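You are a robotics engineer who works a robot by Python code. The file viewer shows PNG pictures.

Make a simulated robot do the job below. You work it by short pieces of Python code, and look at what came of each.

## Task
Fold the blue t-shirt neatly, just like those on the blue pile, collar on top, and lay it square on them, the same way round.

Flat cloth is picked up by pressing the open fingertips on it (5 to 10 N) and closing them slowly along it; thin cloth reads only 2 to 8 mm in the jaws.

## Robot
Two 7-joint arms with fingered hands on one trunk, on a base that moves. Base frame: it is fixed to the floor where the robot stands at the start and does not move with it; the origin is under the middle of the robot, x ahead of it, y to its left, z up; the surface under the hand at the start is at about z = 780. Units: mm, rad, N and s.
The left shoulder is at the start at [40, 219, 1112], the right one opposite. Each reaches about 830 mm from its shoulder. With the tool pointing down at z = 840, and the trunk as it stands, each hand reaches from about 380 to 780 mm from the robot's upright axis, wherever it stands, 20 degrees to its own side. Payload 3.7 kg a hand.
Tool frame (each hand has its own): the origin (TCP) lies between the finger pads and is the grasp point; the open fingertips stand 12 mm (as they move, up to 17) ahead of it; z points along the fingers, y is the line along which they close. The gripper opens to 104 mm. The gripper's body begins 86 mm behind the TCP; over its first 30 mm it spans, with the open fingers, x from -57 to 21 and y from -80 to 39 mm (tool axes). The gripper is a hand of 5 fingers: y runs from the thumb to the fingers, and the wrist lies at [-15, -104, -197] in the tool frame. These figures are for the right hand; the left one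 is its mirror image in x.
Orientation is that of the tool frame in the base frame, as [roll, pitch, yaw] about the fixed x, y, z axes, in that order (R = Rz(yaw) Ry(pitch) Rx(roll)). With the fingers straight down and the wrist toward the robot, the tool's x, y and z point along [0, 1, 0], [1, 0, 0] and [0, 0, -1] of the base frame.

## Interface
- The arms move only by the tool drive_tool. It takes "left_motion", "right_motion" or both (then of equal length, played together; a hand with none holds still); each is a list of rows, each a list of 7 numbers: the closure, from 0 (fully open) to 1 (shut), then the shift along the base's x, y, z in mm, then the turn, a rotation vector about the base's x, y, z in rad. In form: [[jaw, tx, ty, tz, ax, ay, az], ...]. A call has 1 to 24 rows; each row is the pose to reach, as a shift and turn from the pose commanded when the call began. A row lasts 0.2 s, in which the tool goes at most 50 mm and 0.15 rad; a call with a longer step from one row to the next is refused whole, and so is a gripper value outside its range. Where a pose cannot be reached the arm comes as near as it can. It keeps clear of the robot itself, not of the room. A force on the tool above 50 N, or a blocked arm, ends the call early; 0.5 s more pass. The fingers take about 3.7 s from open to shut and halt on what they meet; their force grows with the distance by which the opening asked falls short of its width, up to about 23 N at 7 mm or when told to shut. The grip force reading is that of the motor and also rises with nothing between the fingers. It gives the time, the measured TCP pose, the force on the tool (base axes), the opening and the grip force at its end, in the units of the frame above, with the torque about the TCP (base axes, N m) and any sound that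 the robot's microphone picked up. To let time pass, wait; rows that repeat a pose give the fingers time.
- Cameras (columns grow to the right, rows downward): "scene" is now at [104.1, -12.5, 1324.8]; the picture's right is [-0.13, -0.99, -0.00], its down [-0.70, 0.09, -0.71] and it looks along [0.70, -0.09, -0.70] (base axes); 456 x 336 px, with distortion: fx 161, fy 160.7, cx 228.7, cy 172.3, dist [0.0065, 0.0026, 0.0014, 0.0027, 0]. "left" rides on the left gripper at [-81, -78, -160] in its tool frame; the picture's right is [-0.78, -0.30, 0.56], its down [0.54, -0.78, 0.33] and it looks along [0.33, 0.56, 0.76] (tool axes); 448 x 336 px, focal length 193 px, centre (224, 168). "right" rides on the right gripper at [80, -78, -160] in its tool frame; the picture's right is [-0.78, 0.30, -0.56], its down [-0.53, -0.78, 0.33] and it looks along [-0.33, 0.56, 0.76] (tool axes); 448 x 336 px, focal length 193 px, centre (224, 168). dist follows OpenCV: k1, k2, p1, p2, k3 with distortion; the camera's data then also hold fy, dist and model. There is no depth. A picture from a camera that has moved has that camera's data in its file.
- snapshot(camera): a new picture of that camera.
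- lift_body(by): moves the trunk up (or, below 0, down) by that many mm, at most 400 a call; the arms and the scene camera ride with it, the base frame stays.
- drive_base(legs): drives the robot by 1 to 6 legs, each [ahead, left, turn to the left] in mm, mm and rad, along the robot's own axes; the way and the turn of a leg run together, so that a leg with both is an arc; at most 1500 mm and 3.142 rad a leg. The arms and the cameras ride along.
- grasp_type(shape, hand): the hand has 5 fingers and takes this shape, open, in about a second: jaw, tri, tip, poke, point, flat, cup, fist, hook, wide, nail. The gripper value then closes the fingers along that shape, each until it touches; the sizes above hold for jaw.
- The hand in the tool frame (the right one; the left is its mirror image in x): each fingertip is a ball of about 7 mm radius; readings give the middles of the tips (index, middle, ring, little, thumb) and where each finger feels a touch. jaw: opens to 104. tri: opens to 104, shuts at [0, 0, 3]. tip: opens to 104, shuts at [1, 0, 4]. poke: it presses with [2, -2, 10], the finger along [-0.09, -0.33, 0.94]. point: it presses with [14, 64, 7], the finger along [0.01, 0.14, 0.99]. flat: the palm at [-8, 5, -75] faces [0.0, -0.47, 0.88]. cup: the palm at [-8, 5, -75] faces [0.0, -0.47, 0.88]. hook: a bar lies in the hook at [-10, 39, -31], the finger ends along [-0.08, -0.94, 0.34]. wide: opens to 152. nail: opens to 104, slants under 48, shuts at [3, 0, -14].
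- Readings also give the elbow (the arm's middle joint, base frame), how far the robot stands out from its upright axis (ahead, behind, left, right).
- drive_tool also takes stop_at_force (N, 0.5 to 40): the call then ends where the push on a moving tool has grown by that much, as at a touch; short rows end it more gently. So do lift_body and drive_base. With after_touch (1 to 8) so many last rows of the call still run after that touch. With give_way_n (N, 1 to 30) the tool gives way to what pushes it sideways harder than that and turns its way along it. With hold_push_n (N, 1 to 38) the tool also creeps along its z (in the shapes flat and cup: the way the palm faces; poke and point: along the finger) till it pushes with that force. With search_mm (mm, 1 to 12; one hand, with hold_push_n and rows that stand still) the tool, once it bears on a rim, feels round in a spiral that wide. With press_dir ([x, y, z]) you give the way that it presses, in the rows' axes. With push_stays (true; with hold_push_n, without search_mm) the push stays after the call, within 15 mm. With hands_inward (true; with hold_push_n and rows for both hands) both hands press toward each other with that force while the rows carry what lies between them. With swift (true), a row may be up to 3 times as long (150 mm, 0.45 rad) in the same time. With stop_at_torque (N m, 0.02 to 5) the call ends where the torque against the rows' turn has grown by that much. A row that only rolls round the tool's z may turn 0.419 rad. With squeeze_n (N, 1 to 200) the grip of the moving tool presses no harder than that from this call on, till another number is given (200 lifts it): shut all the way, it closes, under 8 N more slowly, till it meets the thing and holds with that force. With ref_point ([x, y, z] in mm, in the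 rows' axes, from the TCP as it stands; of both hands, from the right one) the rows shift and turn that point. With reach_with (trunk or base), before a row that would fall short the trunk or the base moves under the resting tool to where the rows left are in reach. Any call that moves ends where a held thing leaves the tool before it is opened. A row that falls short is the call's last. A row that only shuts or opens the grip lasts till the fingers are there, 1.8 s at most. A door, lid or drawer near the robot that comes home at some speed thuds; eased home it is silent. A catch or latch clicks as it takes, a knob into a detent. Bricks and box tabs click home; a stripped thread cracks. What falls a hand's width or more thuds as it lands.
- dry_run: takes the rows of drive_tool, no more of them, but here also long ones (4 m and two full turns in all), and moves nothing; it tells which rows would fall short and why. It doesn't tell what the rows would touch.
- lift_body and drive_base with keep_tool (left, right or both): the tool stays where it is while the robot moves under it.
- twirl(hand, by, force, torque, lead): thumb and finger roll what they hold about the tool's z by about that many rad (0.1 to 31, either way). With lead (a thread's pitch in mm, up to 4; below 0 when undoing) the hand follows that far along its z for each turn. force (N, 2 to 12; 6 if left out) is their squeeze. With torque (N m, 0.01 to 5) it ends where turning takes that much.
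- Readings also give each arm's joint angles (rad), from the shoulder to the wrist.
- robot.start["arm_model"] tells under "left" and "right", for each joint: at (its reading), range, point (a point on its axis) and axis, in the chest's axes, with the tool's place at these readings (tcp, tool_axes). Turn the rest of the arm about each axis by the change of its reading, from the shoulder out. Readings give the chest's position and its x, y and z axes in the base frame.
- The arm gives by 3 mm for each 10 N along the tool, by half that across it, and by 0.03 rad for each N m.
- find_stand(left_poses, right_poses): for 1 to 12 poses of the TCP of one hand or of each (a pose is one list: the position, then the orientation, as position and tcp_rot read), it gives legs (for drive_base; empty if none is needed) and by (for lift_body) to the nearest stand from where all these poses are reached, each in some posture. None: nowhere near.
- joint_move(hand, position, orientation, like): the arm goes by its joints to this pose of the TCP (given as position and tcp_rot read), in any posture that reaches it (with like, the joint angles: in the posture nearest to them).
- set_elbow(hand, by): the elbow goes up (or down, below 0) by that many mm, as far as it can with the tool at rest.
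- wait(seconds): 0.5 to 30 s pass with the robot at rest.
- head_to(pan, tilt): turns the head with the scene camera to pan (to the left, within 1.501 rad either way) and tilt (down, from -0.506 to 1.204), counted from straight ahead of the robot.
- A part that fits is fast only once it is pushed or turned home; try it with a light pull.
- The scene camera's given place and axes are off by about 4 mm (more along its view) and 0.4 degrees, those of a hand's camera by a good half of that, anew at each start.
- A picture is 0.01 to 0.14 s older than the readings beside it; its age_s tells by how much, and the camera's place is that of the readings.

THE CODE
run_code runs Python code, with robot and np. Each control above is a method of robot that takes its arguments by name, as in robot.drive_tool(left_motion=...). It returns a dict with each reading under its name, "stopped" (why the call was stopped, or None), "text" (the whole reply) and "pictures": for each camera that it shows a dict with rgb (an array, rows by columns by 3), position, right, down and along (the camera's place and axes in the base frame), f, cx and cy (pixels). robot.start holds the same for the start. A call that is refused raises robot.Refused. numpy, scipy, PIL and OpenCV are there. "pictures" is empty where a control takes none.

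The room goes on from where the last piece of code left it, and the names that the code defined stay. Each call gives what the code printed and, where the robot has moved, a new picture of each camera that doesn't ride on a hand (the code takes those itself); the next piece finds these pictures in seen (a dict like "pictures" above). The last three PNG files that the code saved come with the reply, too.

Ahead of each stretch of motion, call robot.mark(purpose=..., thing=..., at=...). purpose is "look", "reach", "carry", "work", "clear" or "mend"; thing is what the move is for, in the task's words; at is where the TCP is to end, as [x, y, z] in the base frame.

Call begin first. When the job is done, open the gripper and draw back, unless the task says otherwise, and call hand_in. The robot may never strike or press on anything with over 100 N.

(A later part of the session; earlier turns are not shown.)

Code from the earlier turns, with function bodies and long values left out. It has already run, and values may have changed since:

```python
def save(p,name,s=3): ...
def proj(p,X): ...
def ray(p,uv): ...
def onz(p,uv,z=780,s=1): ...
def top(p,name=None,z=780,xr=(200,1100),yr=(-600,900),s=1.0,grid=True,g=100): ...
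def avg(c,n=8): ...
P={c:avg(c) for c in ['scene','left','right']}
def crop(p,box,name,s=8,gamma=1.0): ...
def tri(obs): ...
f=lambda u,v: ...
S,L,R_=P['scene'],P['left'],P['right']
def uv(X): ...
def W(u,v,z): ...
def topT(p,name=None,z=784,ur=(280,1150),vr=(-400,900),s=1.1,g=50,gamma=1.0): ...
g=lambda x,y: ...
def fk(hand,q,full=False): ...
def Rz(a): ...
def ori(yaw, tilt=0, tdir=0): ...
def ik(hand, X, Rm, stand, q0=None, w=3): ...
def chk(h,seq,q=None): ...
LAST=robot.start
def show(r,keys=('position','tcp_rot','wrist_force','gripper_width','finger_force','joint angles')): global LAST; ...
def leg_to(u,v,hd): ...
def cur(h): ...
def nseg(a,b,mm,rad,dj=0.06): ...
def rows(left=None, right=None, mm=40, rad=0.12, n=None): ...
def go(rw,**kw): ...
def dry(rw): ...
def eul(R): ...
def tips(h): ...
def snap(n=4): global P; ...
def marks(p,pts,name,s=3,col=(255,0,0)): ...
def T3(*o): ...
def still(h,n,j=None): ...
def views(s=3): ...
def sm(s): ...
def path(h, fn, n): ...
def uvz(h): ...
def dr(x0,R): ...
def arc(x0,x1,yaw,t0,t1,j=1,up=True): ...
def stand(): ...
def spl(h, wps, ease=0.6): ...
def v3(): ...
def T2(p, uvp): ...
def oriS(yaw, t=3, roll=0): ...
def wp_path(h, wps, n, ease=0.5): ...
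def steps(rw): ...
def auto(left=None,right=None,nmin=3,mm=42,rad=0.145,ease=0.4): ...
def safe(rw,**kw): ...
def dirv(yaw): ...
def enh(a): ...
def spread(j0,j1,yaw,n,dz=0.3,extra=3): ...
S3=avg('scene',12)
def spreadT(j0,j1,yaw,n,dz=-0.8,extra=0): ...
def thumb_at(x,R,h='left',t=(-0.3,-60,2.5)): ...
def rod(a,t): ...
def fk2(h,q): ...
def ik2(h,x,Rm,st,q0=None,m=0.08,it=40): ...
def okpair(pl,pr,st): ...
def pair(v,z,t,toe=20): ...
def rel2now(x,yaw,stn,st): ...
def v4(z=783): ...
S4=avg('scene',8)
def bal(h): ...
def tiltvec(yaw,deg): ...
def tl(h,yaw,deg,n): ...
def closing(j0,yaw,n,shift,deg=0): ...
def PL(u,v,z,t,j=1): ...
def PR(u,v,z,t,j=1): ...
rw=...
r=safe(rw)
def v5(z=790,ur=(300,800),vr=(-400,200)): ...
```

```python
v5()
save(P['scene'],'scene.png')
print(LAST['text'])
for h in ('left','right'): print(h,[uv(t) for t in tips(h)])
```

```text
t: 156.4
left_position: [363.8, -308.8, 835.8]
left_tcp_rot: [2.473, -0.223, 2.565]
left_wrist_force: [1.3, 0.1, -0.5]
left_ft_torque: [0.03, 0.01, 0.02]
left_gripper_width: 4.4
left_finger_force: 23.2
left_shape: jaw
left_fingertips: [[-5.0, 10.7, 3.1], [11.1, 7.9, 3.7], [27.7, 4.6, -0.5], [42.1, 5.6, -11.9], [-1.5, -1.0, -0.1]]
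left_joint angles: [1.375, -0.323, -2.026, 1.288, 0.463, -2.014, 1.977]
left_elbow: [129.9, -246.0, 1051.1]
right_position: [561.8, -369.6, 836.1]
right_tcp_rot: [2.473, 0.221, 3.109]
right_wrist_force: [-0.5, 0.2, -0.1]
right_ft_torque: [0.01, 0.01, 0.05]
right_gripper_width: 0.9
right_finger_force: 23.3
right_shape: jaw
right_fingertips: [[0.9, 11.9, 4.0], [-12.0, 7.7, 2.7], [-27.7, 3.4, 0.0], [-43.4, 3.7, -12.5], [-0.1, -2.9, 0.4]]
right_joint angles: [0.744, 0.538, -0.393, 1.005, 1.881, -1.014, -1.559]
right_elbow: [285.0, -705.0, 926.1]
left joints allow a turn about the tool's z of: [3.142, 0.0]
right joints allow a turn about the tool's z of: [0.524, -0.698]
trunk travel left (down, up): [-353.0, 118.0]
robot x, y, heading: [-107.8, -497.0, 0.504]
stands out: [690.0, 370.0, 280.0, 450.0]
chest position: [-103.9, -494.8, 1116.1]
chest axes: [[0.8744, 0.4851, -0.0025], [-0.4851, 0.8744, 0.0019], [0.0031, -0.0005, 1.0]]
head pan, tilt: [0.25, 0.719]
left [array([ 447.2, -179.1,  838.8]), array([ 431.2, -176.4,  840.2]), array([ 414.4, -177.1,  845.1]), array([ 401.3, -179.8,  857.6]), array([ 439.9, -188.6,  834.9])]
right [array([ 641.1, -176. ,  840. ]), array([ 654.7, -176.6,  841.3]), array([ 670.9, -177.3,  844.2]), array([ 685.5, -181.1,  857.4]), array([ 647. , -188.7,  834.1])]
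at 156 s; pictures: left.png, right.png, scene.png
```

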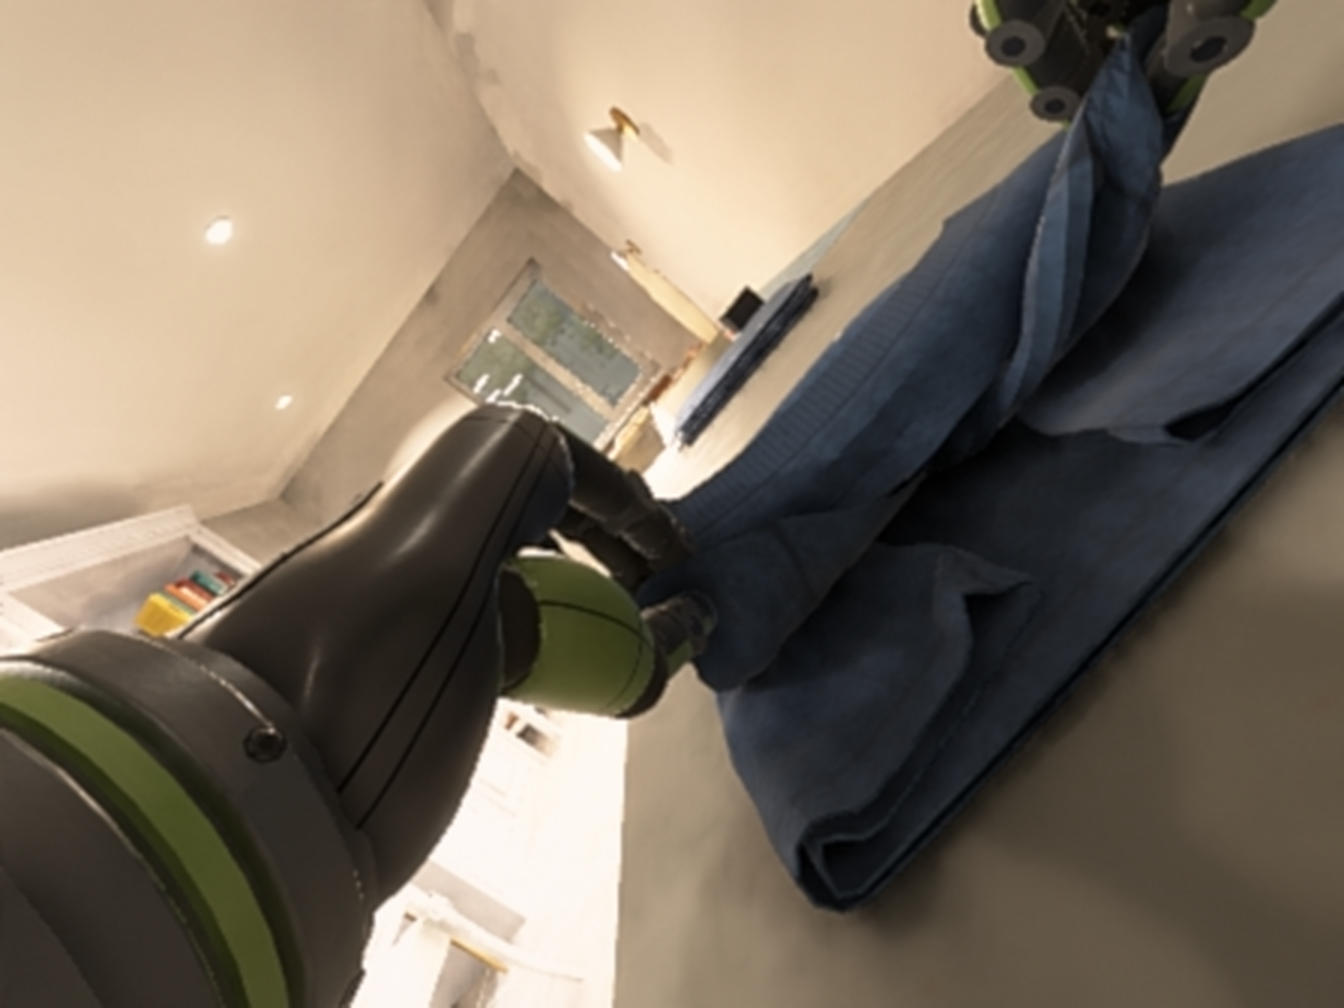

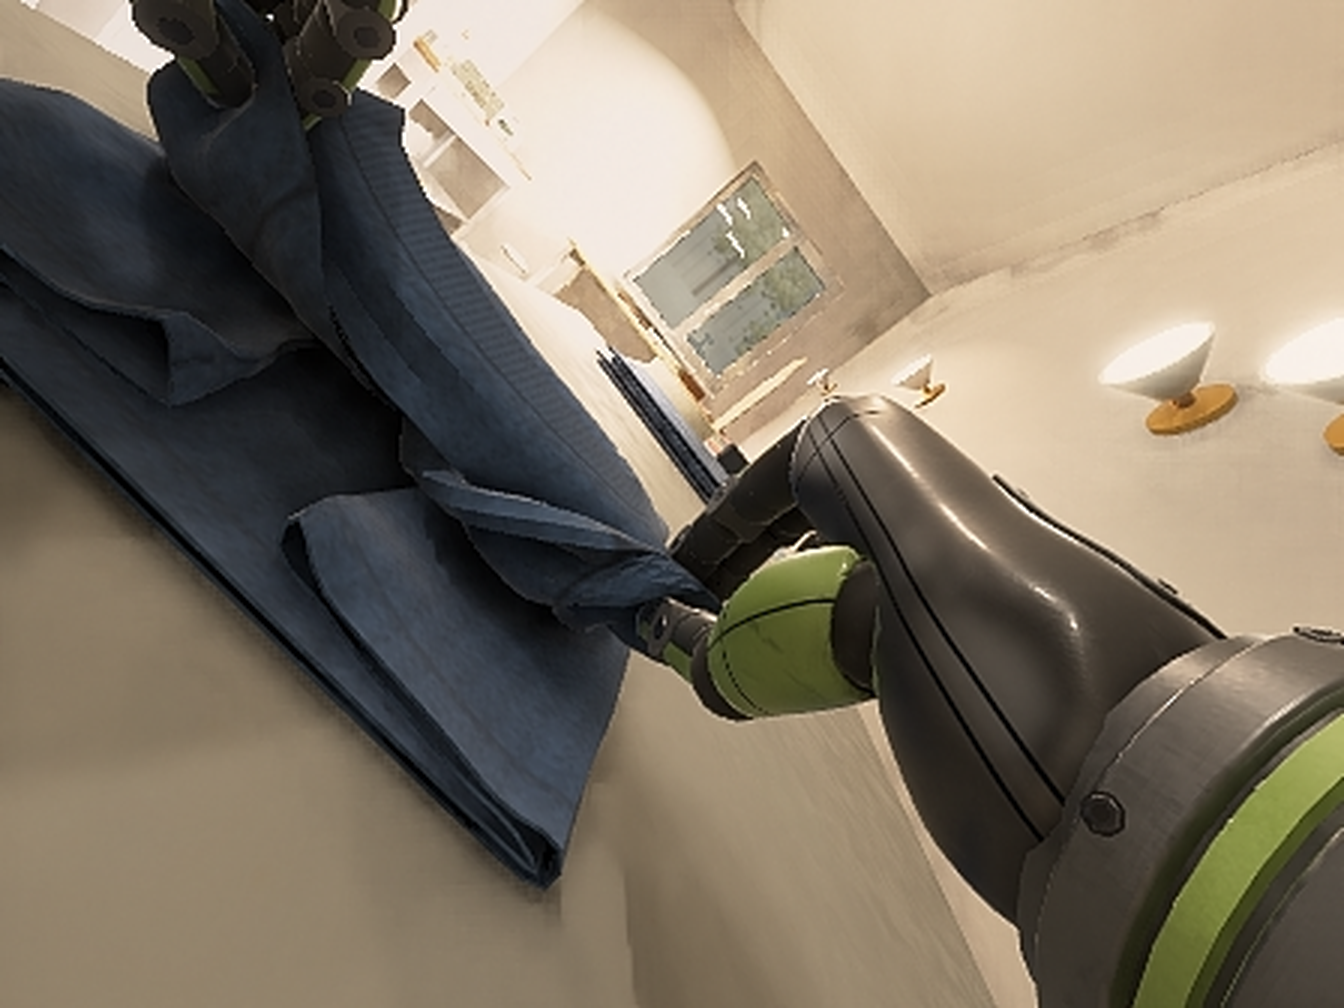

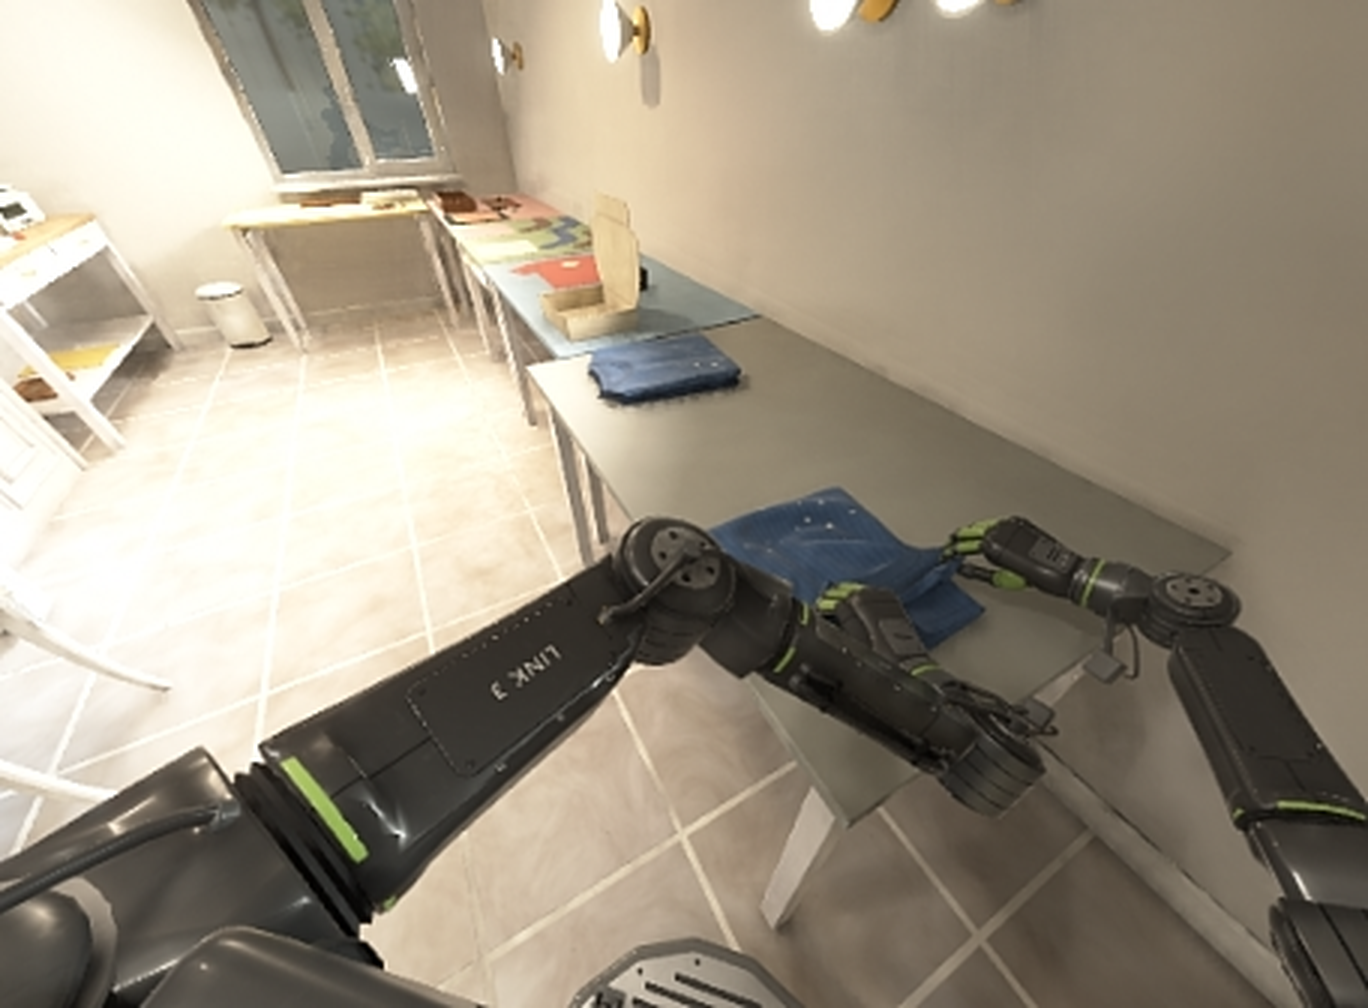

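View /tmp/c.png

```text
The path /tmp/c.png does not exist. Please provide a valid path.
```

```python
import os;print(os.getcwd())
snap(8)
topT(P['scene'],'c.png',z=790,ur=(300,800),vr=(-400,200),s=2,gamma=0.7)
crop(P['scene'],(225,150,345,225),'d.png',s=10,gamma=0.7)
crop(P['left'],(200,0,448,310),'e.png',s=4,gamma=0.55)
```

```text
/workdir/runs/start0
at 156 s; pictures: c.png, d.png, e.png
```

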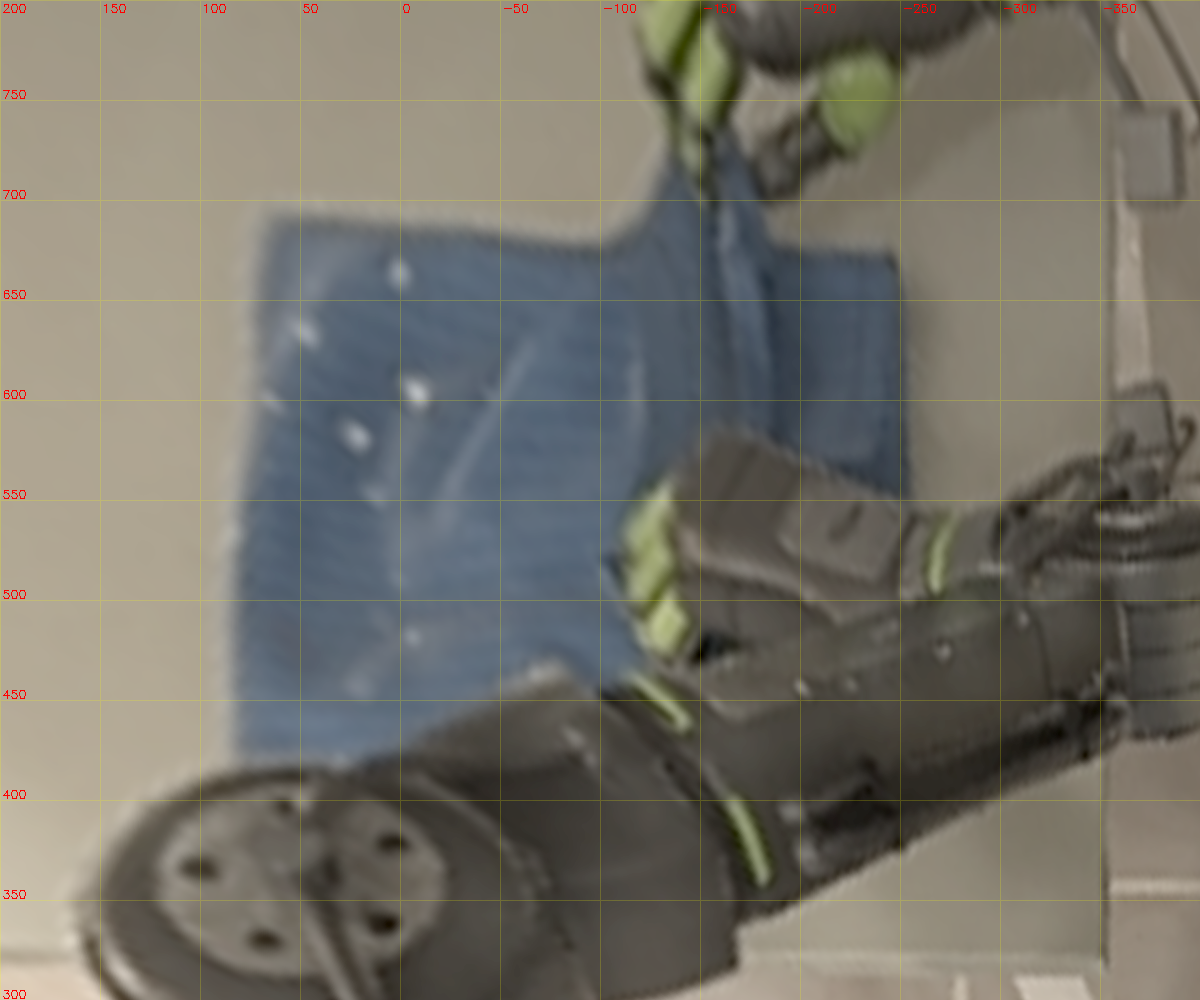

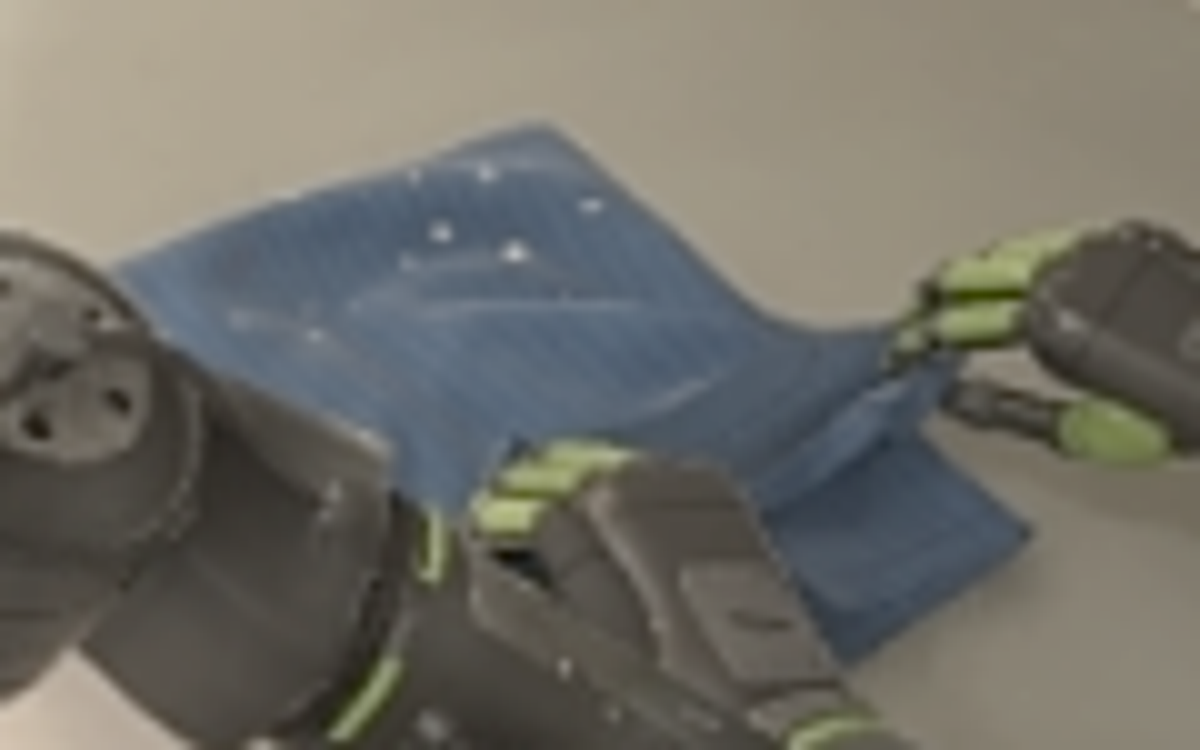

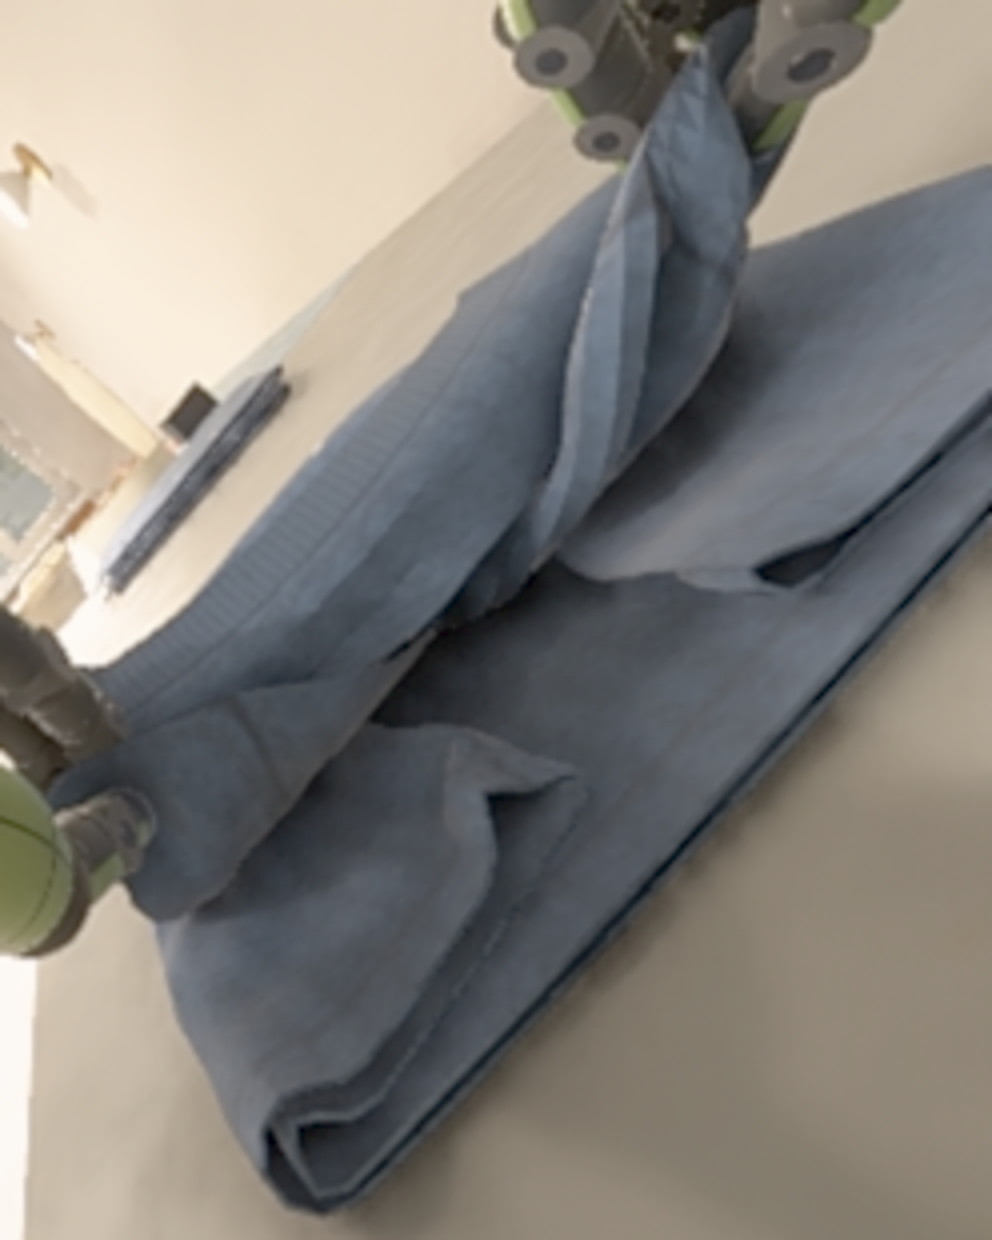

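```python
for px in [(840,908),(900,860),(1050,715),(1200,565),(1340,425)]:
    print('L hem',uv(onz(P['left'],px,780,3)))
for px in [(545,888),(400,752),(250,615),(100,470),(5,385)]:
    print('R hem',uv(onz(P['right'],px,780,3)))
print('scene cam',uv(P['scene']['position']))
def sc(px,z,box=(225,150),s=10): 
    return uv(onz(P['scene'],((px[0]+.5)/s-.5+box[0],(px[1]+.5)/s-.5+box[1]),z,1))
for px in [(115,268),(200,232),(300,195),(420,160),(540,122),(640,215),(760,320),(1032,535),(850,665)]:
    print(px,sc(px,785),sc(px,795),sc(px,805))
print('collar near tip',T3((P['left'],(690,500)),(P['right'],(403,108))))
print('collar far tip',T3((P['left'],(945,220)),(P['right'],(640,490))))
crop(P['right'],(0,0,248,310),'e.png',s=4,gamma=0.55)
```

```text
L hem [ 421.8 -255.1  780. ]
L hem [ 441.3 -257.7  780. ]
L hem [ 488.5 -259.4  780. ]
L hem [ 531.9 -260.   780. ]
L hem [ 568.9 -260.6  780. ]
R hem [ 672.5 -240.6  780. ]
R hem [ 619.6 -243.9  780. ]
R hem [ 572.5 -247.6  780. ]
R hem [ 529.4 -249.4  780. ]
R hem [ 506.3 -251.6  780. ]
scene cam [ 103.5 -414.6 1334.6]
(115, 268) [426.6  85.4 785. ] [420.8  76.3 795. ] [414.9  67.2 805. ]
(200, 232) [478.9  87.2 785. ] [472.1  78.  795. ] [465.3  68.9 805. ]
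(300, 195) [541.3  85.8 785. ] [533.3  76.7 795. ] [525.3  67.6 805. ]
(420, 160) [615.2  77.7 785. ] [605.9  68.7 795. ] [596.6  59.8 805. ]
(540, 122) [694.8  71.3 785. ] [684.1  62.4 795. ] [673.3  53.6 805. ]
(640, 215) [684.8 -14.2 785. ] [674.2 -21.5 795. ] [663.6 -28.8 805. ]
(760, 320) [677.8 -99.5 785. ] [ 667.4 -105.2  795. ] [ 656.9 -110.9  805. ]
(1032, 535) [ 675.8 -246.3  785. ] [ 665.3 -249.4  795. ] [ 654.9 -252.5  805. ]
(850, 665) [ 557.3 -252.7  785. ] [ 549.  -255.7  795. ] [ 540.8 -258.6  805. ]
Traceback (most recent call last):
  File "code63", line 10, in <module>
    print('collar near tip',T3((P['left'],(690,500)),(P['right'],(403,108))))
                            ~~^^^^^^^^^^^^^^^^^^^^^^^^^^^^^^^^^^^^^^^^^^^^^^
  File "code11", line 4, in T3
    X,e=tri([(p,f(*px)) for p,px in o]); return uv(X),e
                ~^^^^^
TypeError: dry() takes 1 positional argument but 2 were given
at 156 s; pictures: none, as the robot has not moved
```

```python
def f(x,y): return ((x+.5)/3-.5,(y+.5)/3-.5)
print('collar near tip',T3((P['left'],(690,500)),(P['right'],(403,108))))
print('collar far tip',T3((P['left'],(945,220)),(P['right'],(640,490))))
print('near flap hem corner',T3((P['left'],(1033,580)),(P['right'],(172,403))))
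print('far flap hem corner',T3((P['left'],(1170,435)),(P['right'],(288,520))))
crop(P['right'],(0,0,248,310),'e.png',s=4,gamma=0.55)
```

```text
collar near tip (array([ 469.4, -168.5,  862.9]), [array([-5.5, -6.2]), array([-8.2,  4.4])])
collar far tip (array([ 614.5, -126.9,  841. ]), [array([-1.8, -1.6]), array([-1.8,  1.4])])
near flap hem corner (array([ 514.2, -223.1,  780.1]), [array([-3.2, -2.4]), array([-4. ,  1.8])])
far flap hem corner (array([ 558.2, -234.8,  789.8]), [array([-4.7, -2.7]), array([-4.5,  2.7])])
at 156 s; pictures: e.png
```

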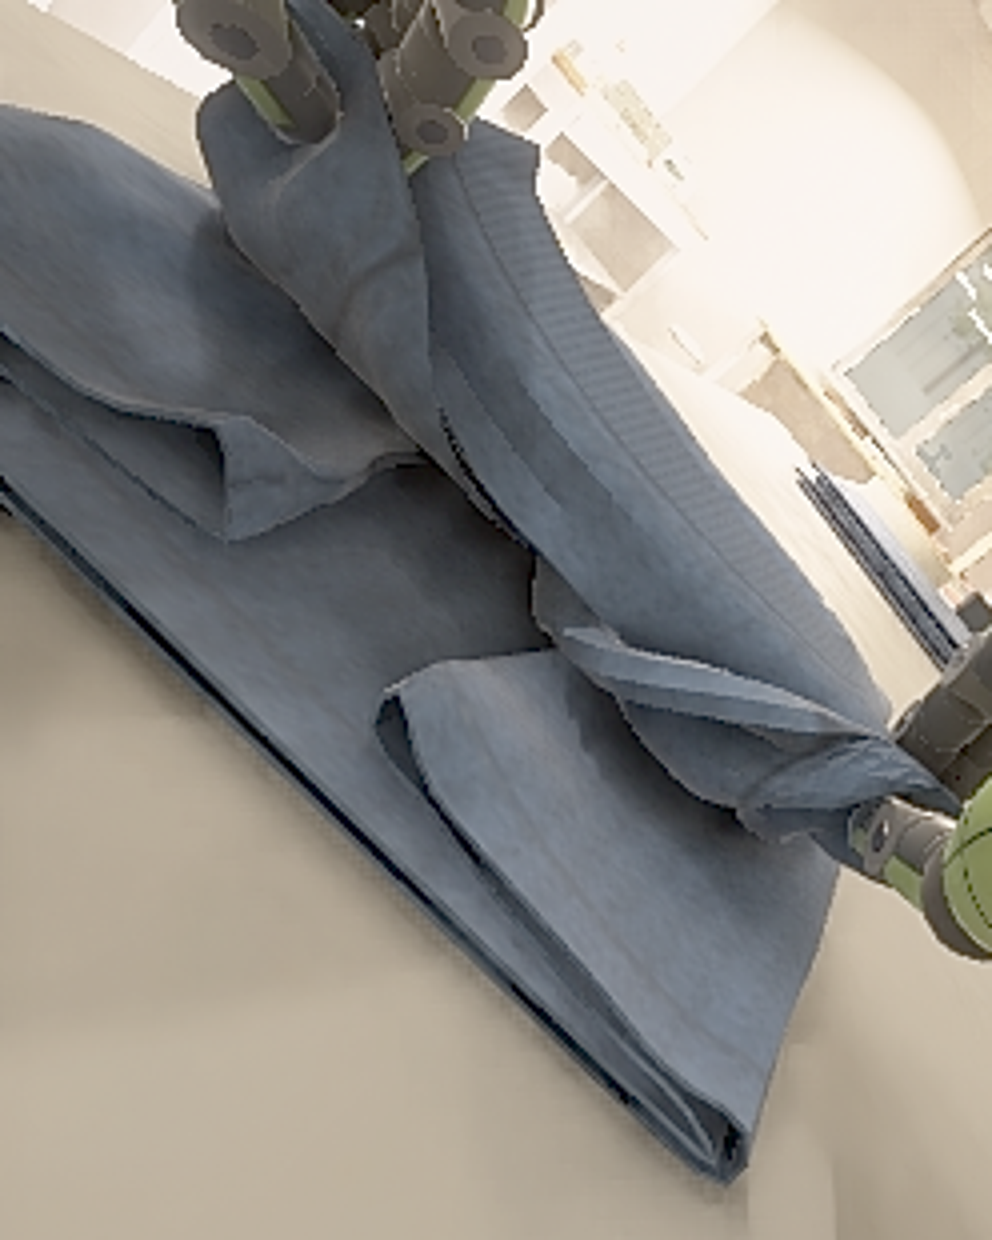

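```python
for k,vv in list(globals().items()):
    if isinstance(vv,dict):
        if 'rgb' in vv: print(k,'pic',uv(vv['position']))
        elif any(isinstance(q,dict) and 'rgb' in q for q in vv.values()): print(k,{c:uv(q['position']) for c,q in vv.items() if isinstance(q,dict) and 'rgb' in q})
print(sorted(os.listdir('.')))
```

```text
seen {'scene': array([ 103.5, -414.6, 1334.6])}
P {'scene': array([ 103.5, -414.6, 1334.6]), 'left': array([ 487.2, -368.3,  893.1]), 'right': array([ 596.8, -366.4,  893.3])}
P0 {'scene': array([ 103.1,   18.8, 1324.8]), 'left': array([ 432.9,  156.2, 1167.9]), 'right': array([ 446.7, -159.1, 1173.2])}
S pic [ 103.1   18.8 1324.8]
L pic [ 432.9  156.2 1167.9]
R_ pic [ 446.7 -159.1 1173.2]
S1 pic [   6.9   16.8 1330. ]
S2 pic [   7.4   18.9 1329.2]
L2 pic [264.4 249.7 984.9]
R2 pic [ 368.4 -296.3  969.6]
S3 pic [  96.4   17.5 1330.4]
L3 pic [ 294.9  173.7 1004.8]
R3 pic [ 398.8 -150.9 1002.5]
Sn pic [  98.4   17.3 1329.8]
L4 pic [ 476.2  261.5 1023.5]
R4 pic [ 590.2  260.7 1023.1]
S4 pic [ 100.8  118.6 1330.9]
['.link', '.mark', '.new', '.shown', 'a.png', 'b.png', 'c.png', 'd.png', 'e.png', 'left.png', 'now.json', 'pics', 'pile.png', 'pile2.png', 'printed.txt', 'right.png', 'scene.png', 'top_left.png', 'top_right.png', 'top_scene.png']
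at 156 s; pictures: none, as the robot has not moved
```

```python
topT(S4,'a.png',z=785,ur=(280,1000),vr=(-380,900),s=1.1,gamma=0.75)
topT(S3,'b.png',z=782,ur=(280,1100),vr=(-380,900),s=1.1,gamma=0.75)
topT(S,'c.png',z=782,ur=(280,1150),vr=(-380,900),s=1.1,gamma=0.75)
```

```text
at 156 s; pictures: a.png, b.png, c.png
```

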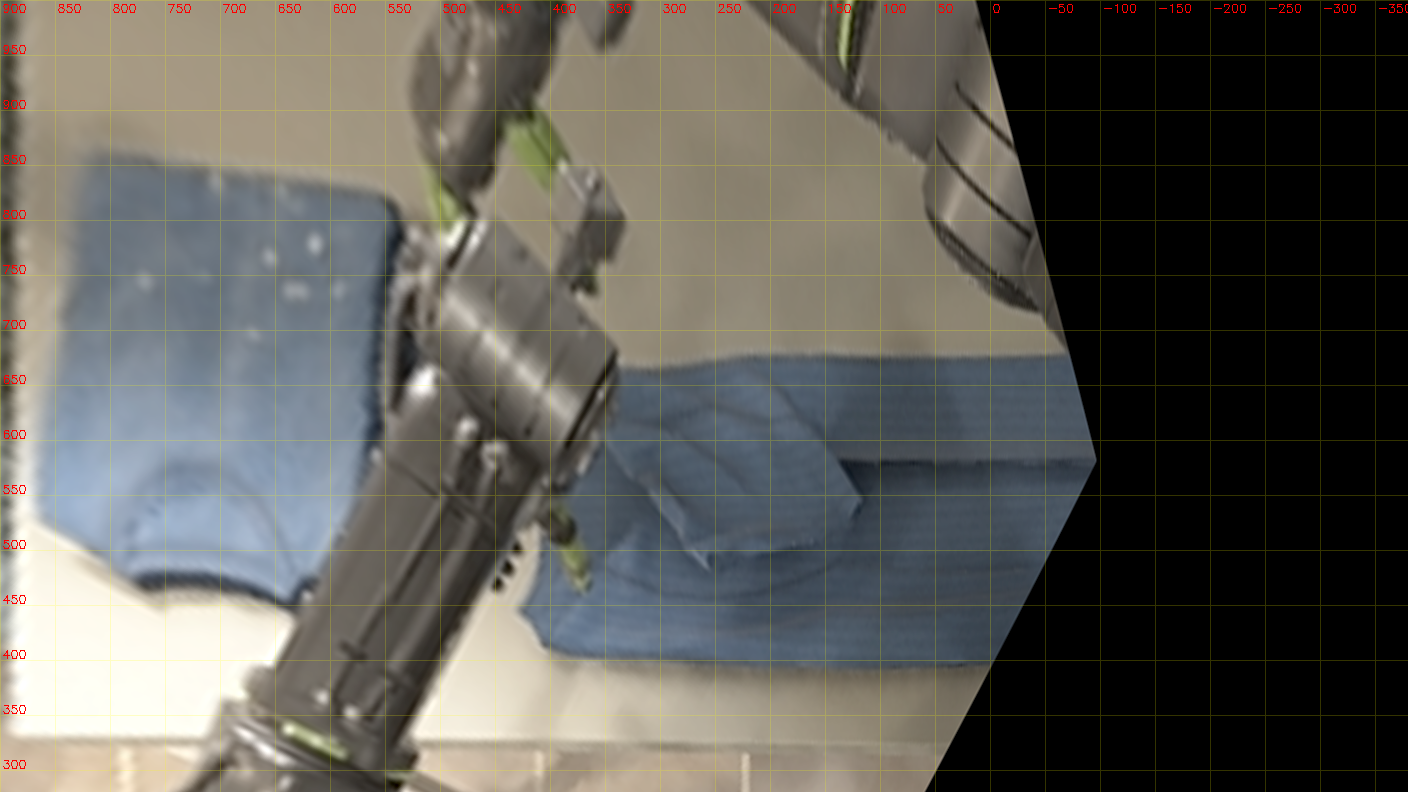

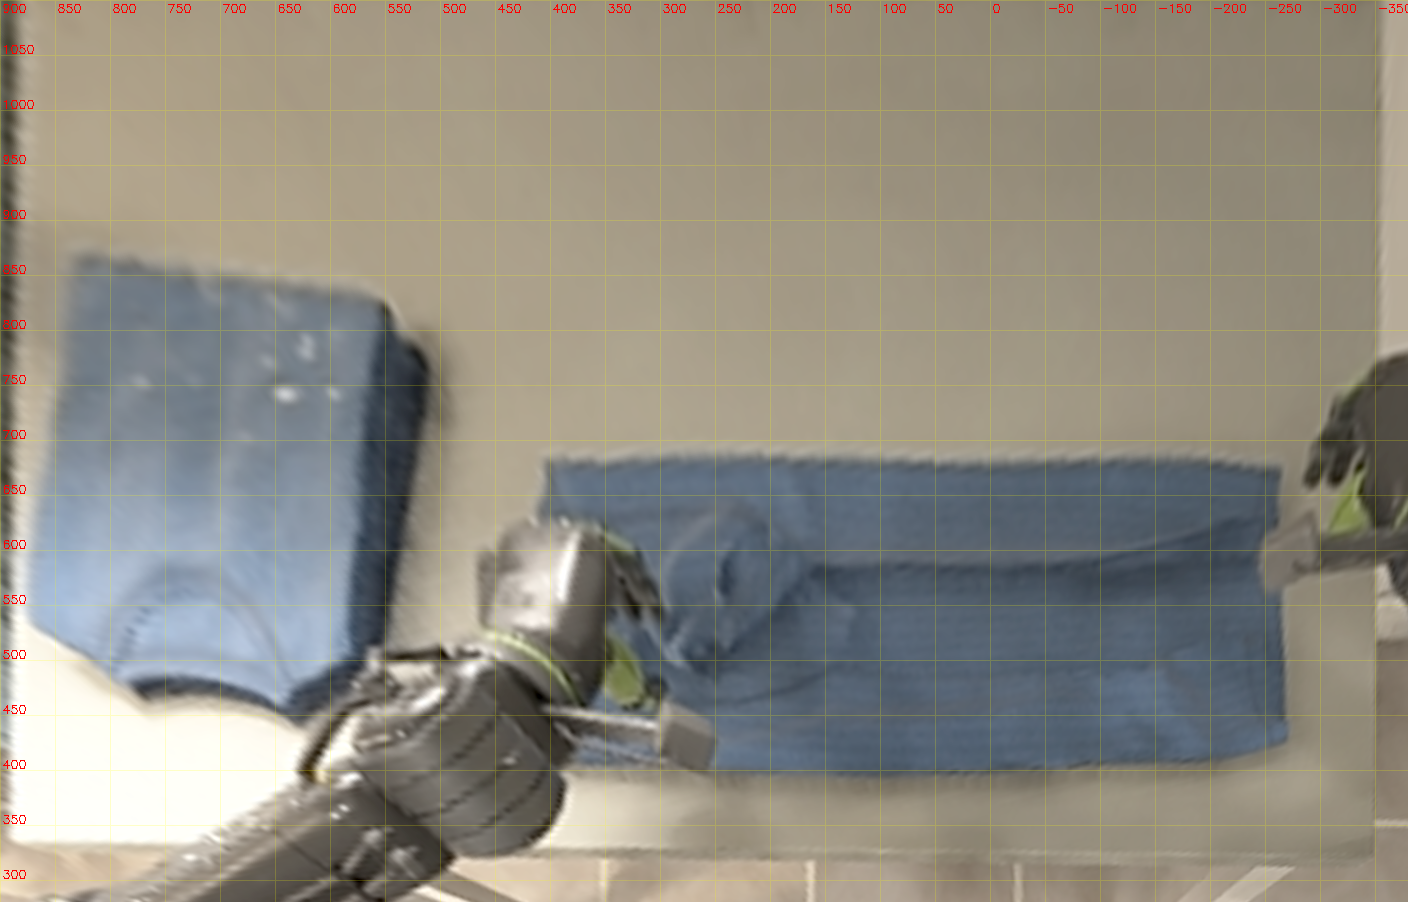

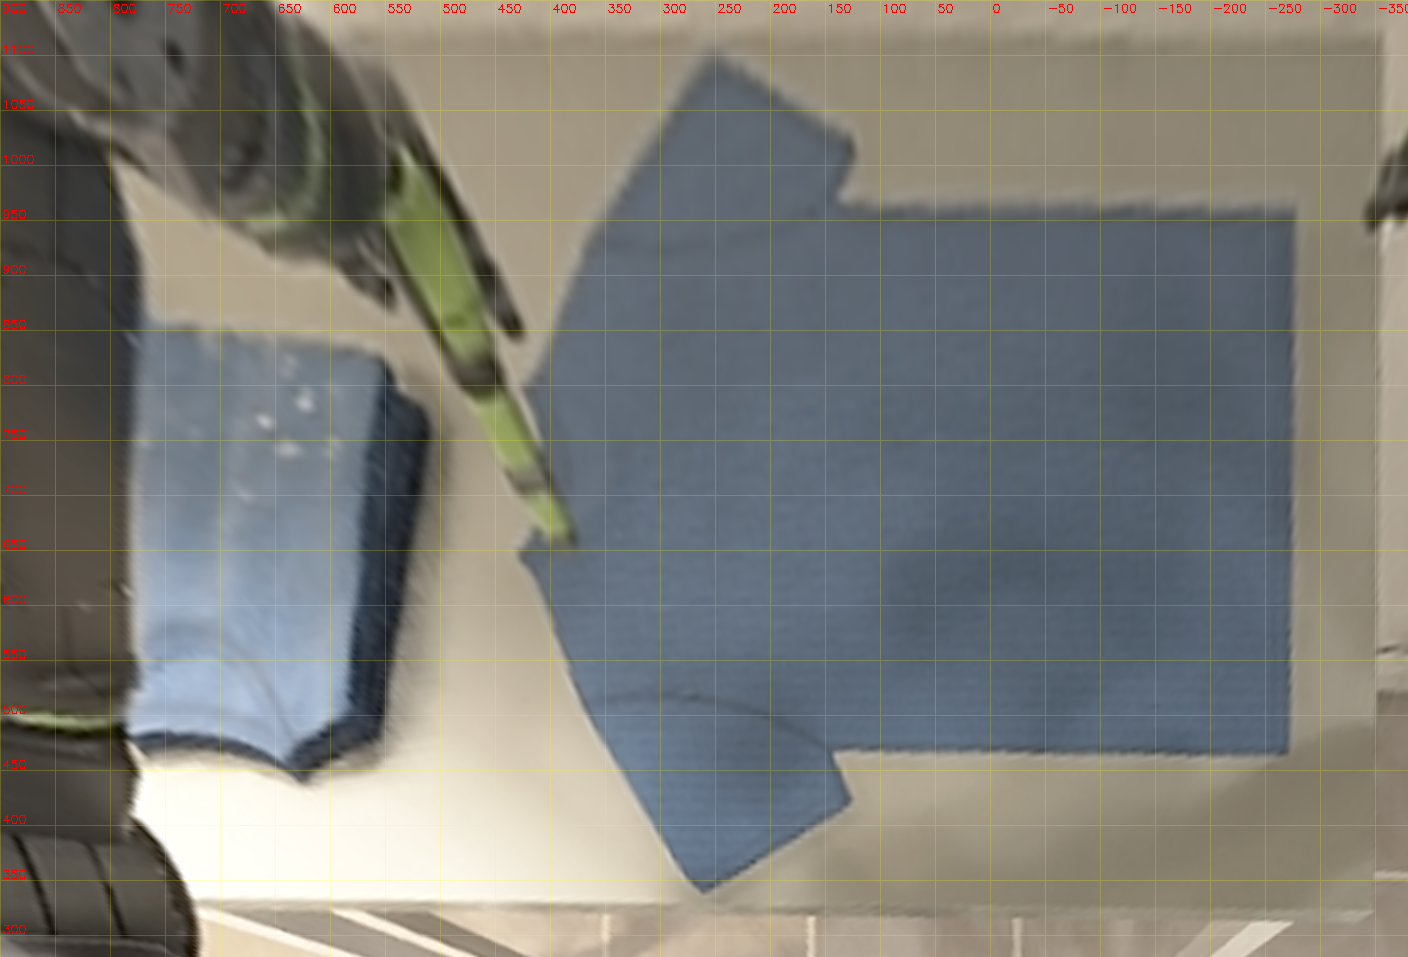

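```python
robot.mark(purpose='work',thing='blue t-shirt',at=W(438,-214,812).tolist())
rw=auto(left=[PL(438,-205,830,33),PL(437,-214,812,24)],right=[PR(647,-187,830,33),PR(648,-195,812,24)],nmin=6)
safe(rw)
v5()
```

```text
t 158.2 stopped None
  left uvz [ 436.9 -214.6  812. ] tcp_rot=[2.743, -0.14, 2.525] wrist_force=[2.0, 0.3, -0.5] gripper_width=4.4 finger_force=23.3 joint angles=[1.25, -0.237, -1.778, 1.349, 0.4, -1.972, 1.909]
  right uvz [ 648.6 -194.6  811.9] tcp_rot=[2.745, 0.142, -3.115] wrist_force=[-1.2, 0.2, 0.2] gripper_width=0.9 finger_force=23.1 joint angles=[0.876, 0.559, -0.571, 0.953, 1.702, -1.072, -1.33]
  base uv [  44.  -506.7] hd 46.1 chest z 1115.2
  >> ["left joints allow a turn about the tool's z of: [3.316, -0.349]", "right joints allow a turn about the tool's z of: [2.618, -0.524]"]
at 158 s; pictures: scene, c.png, left.png, right.png
```

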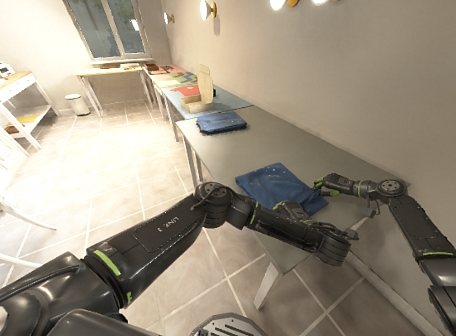

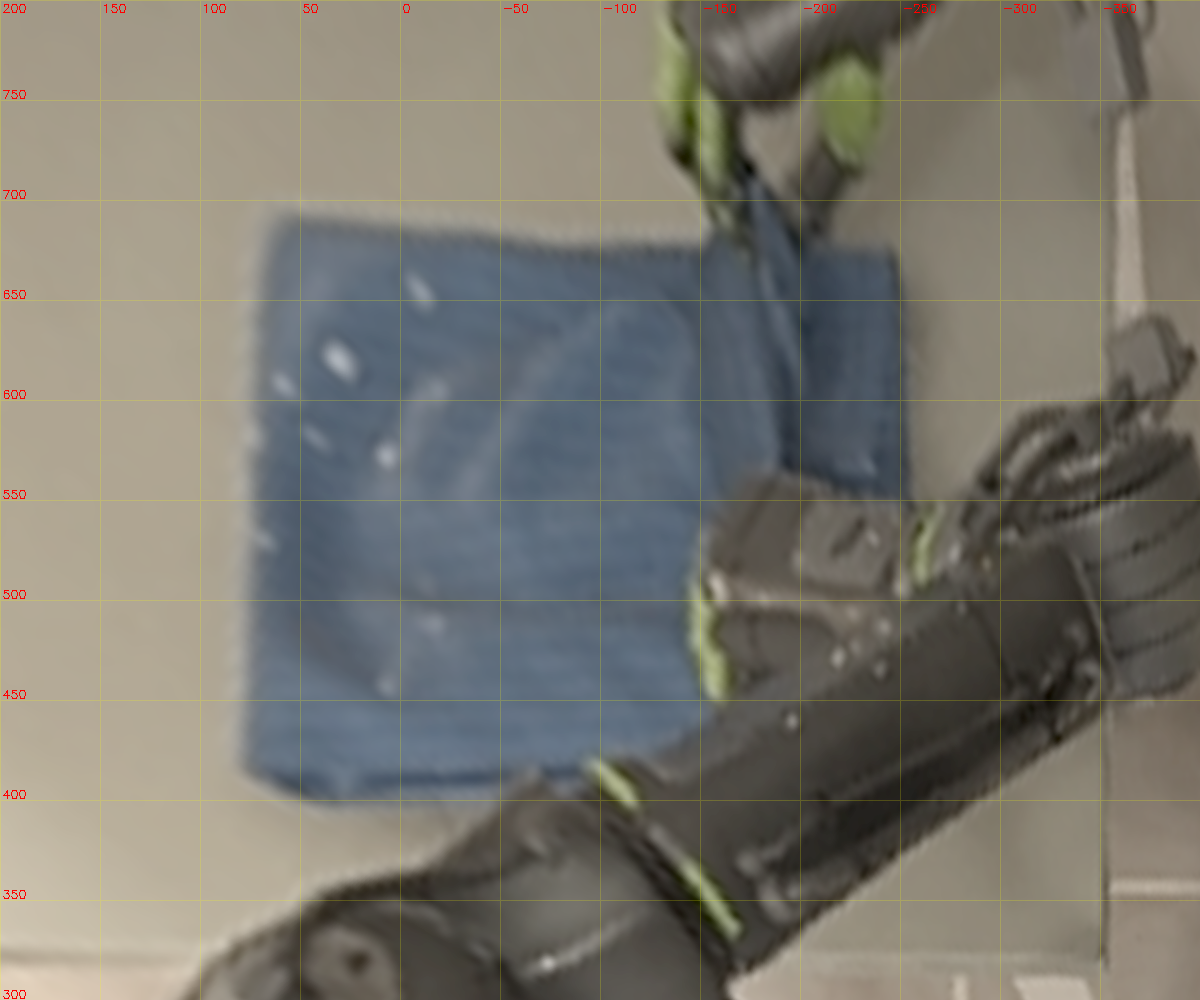

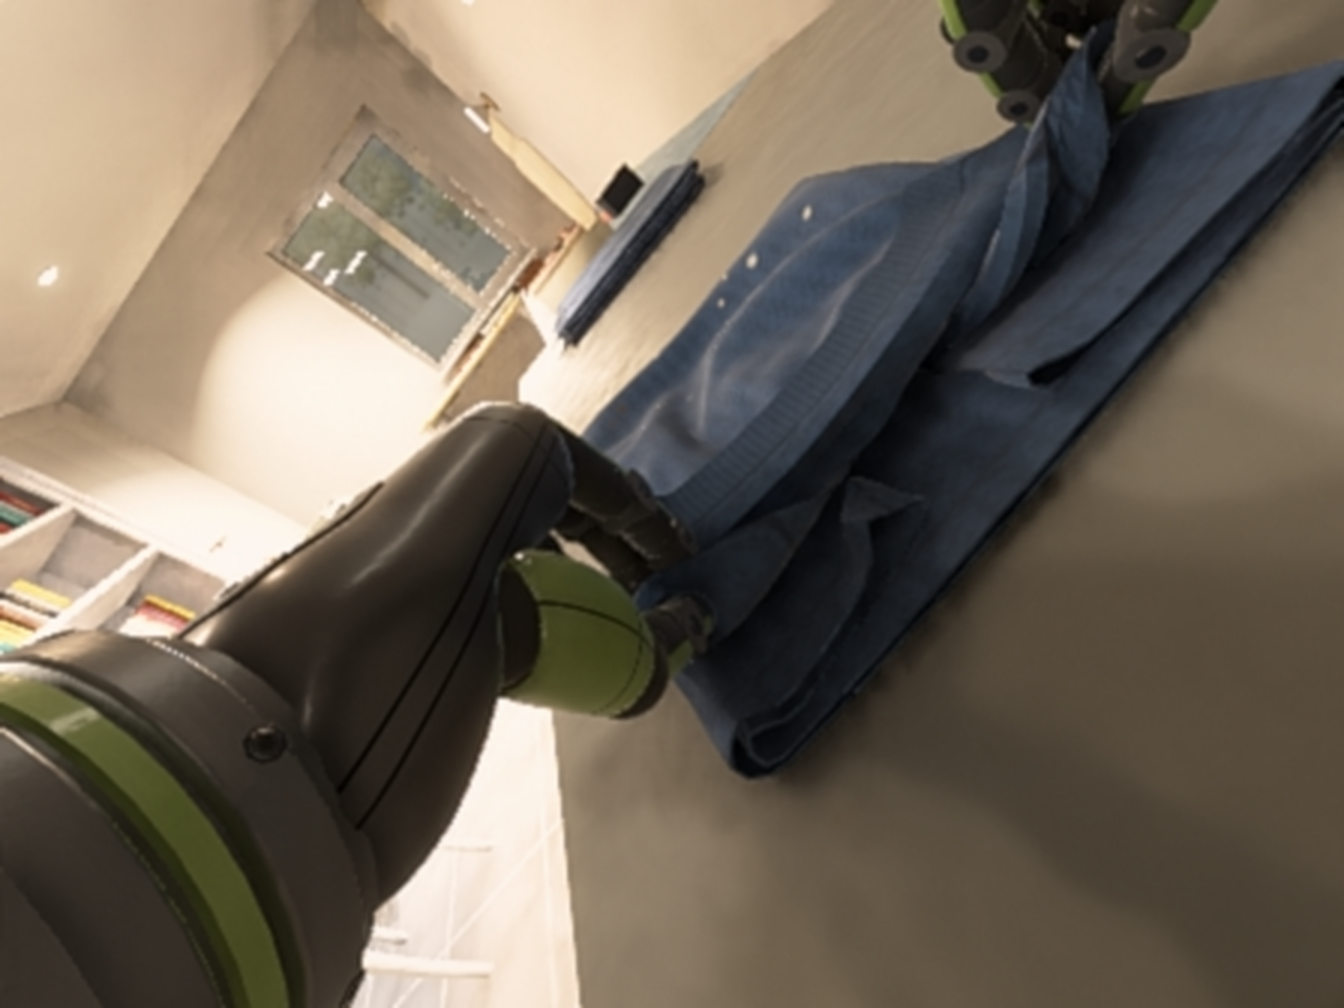

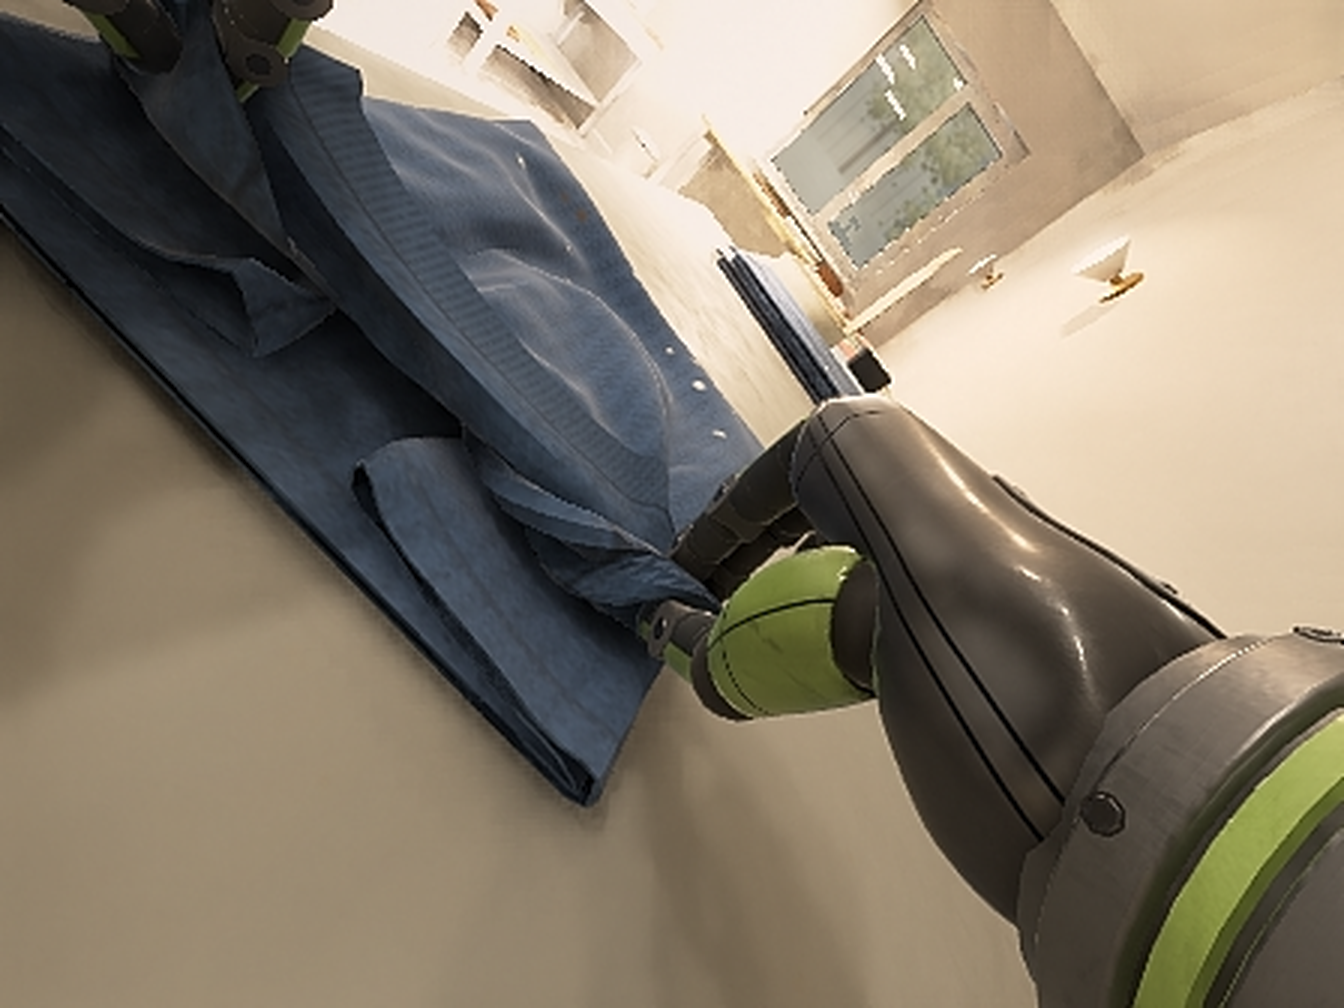

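```python
robot.mark(purpose='clear',thing='blue t-shirt',at=W(436,-225,865).tolist())
rw=auto(left=[PL(435,-222,816,16,0.85),PL(433,-230,822,10,0.7),PL(436,-228,865,5,0.68)],right=[PR(651,-203,816,16,0.85),PR(653,-211,822,10,0.7),PR(650,-212,865,5,0.68)],nmin=12)
safe(rw)
v5()
```

```text
t 161.2 stopped None
  left uvz [ 436.  -228.1  864.9] tcp_rot=[3.062, -0.026, 2.491] wrist_force=[0.2, 0.2, -0.1] gripper_width=32.2 finger_force=0.2 joint angles=[1.346, -0.112, -1.536, 1.504, 0.663, -1.916, 1.874]
  right uvz [ 649.8 -211.9  865.3] tcp_rot=[3.063, 0.03, -3.095] wrist_force=[0.5, -0.4, -0.5] gripper_width=33.8 finger_force=0.0 joint angles=[1.126, 0.565, -0.757, 0.955, 1.503, -1.314, -0.974]
  base uv [  44.  -506.7] hd 46.1 chest z 1116.0
  >> ["left joints allow a turn about the tool's z of: [3.316, -0.873]", "right joints allow a turn about the tool's z of: [2.793, -0.349]"]
at 162 s; pictures: scene, c.png, left.png, right.png
```

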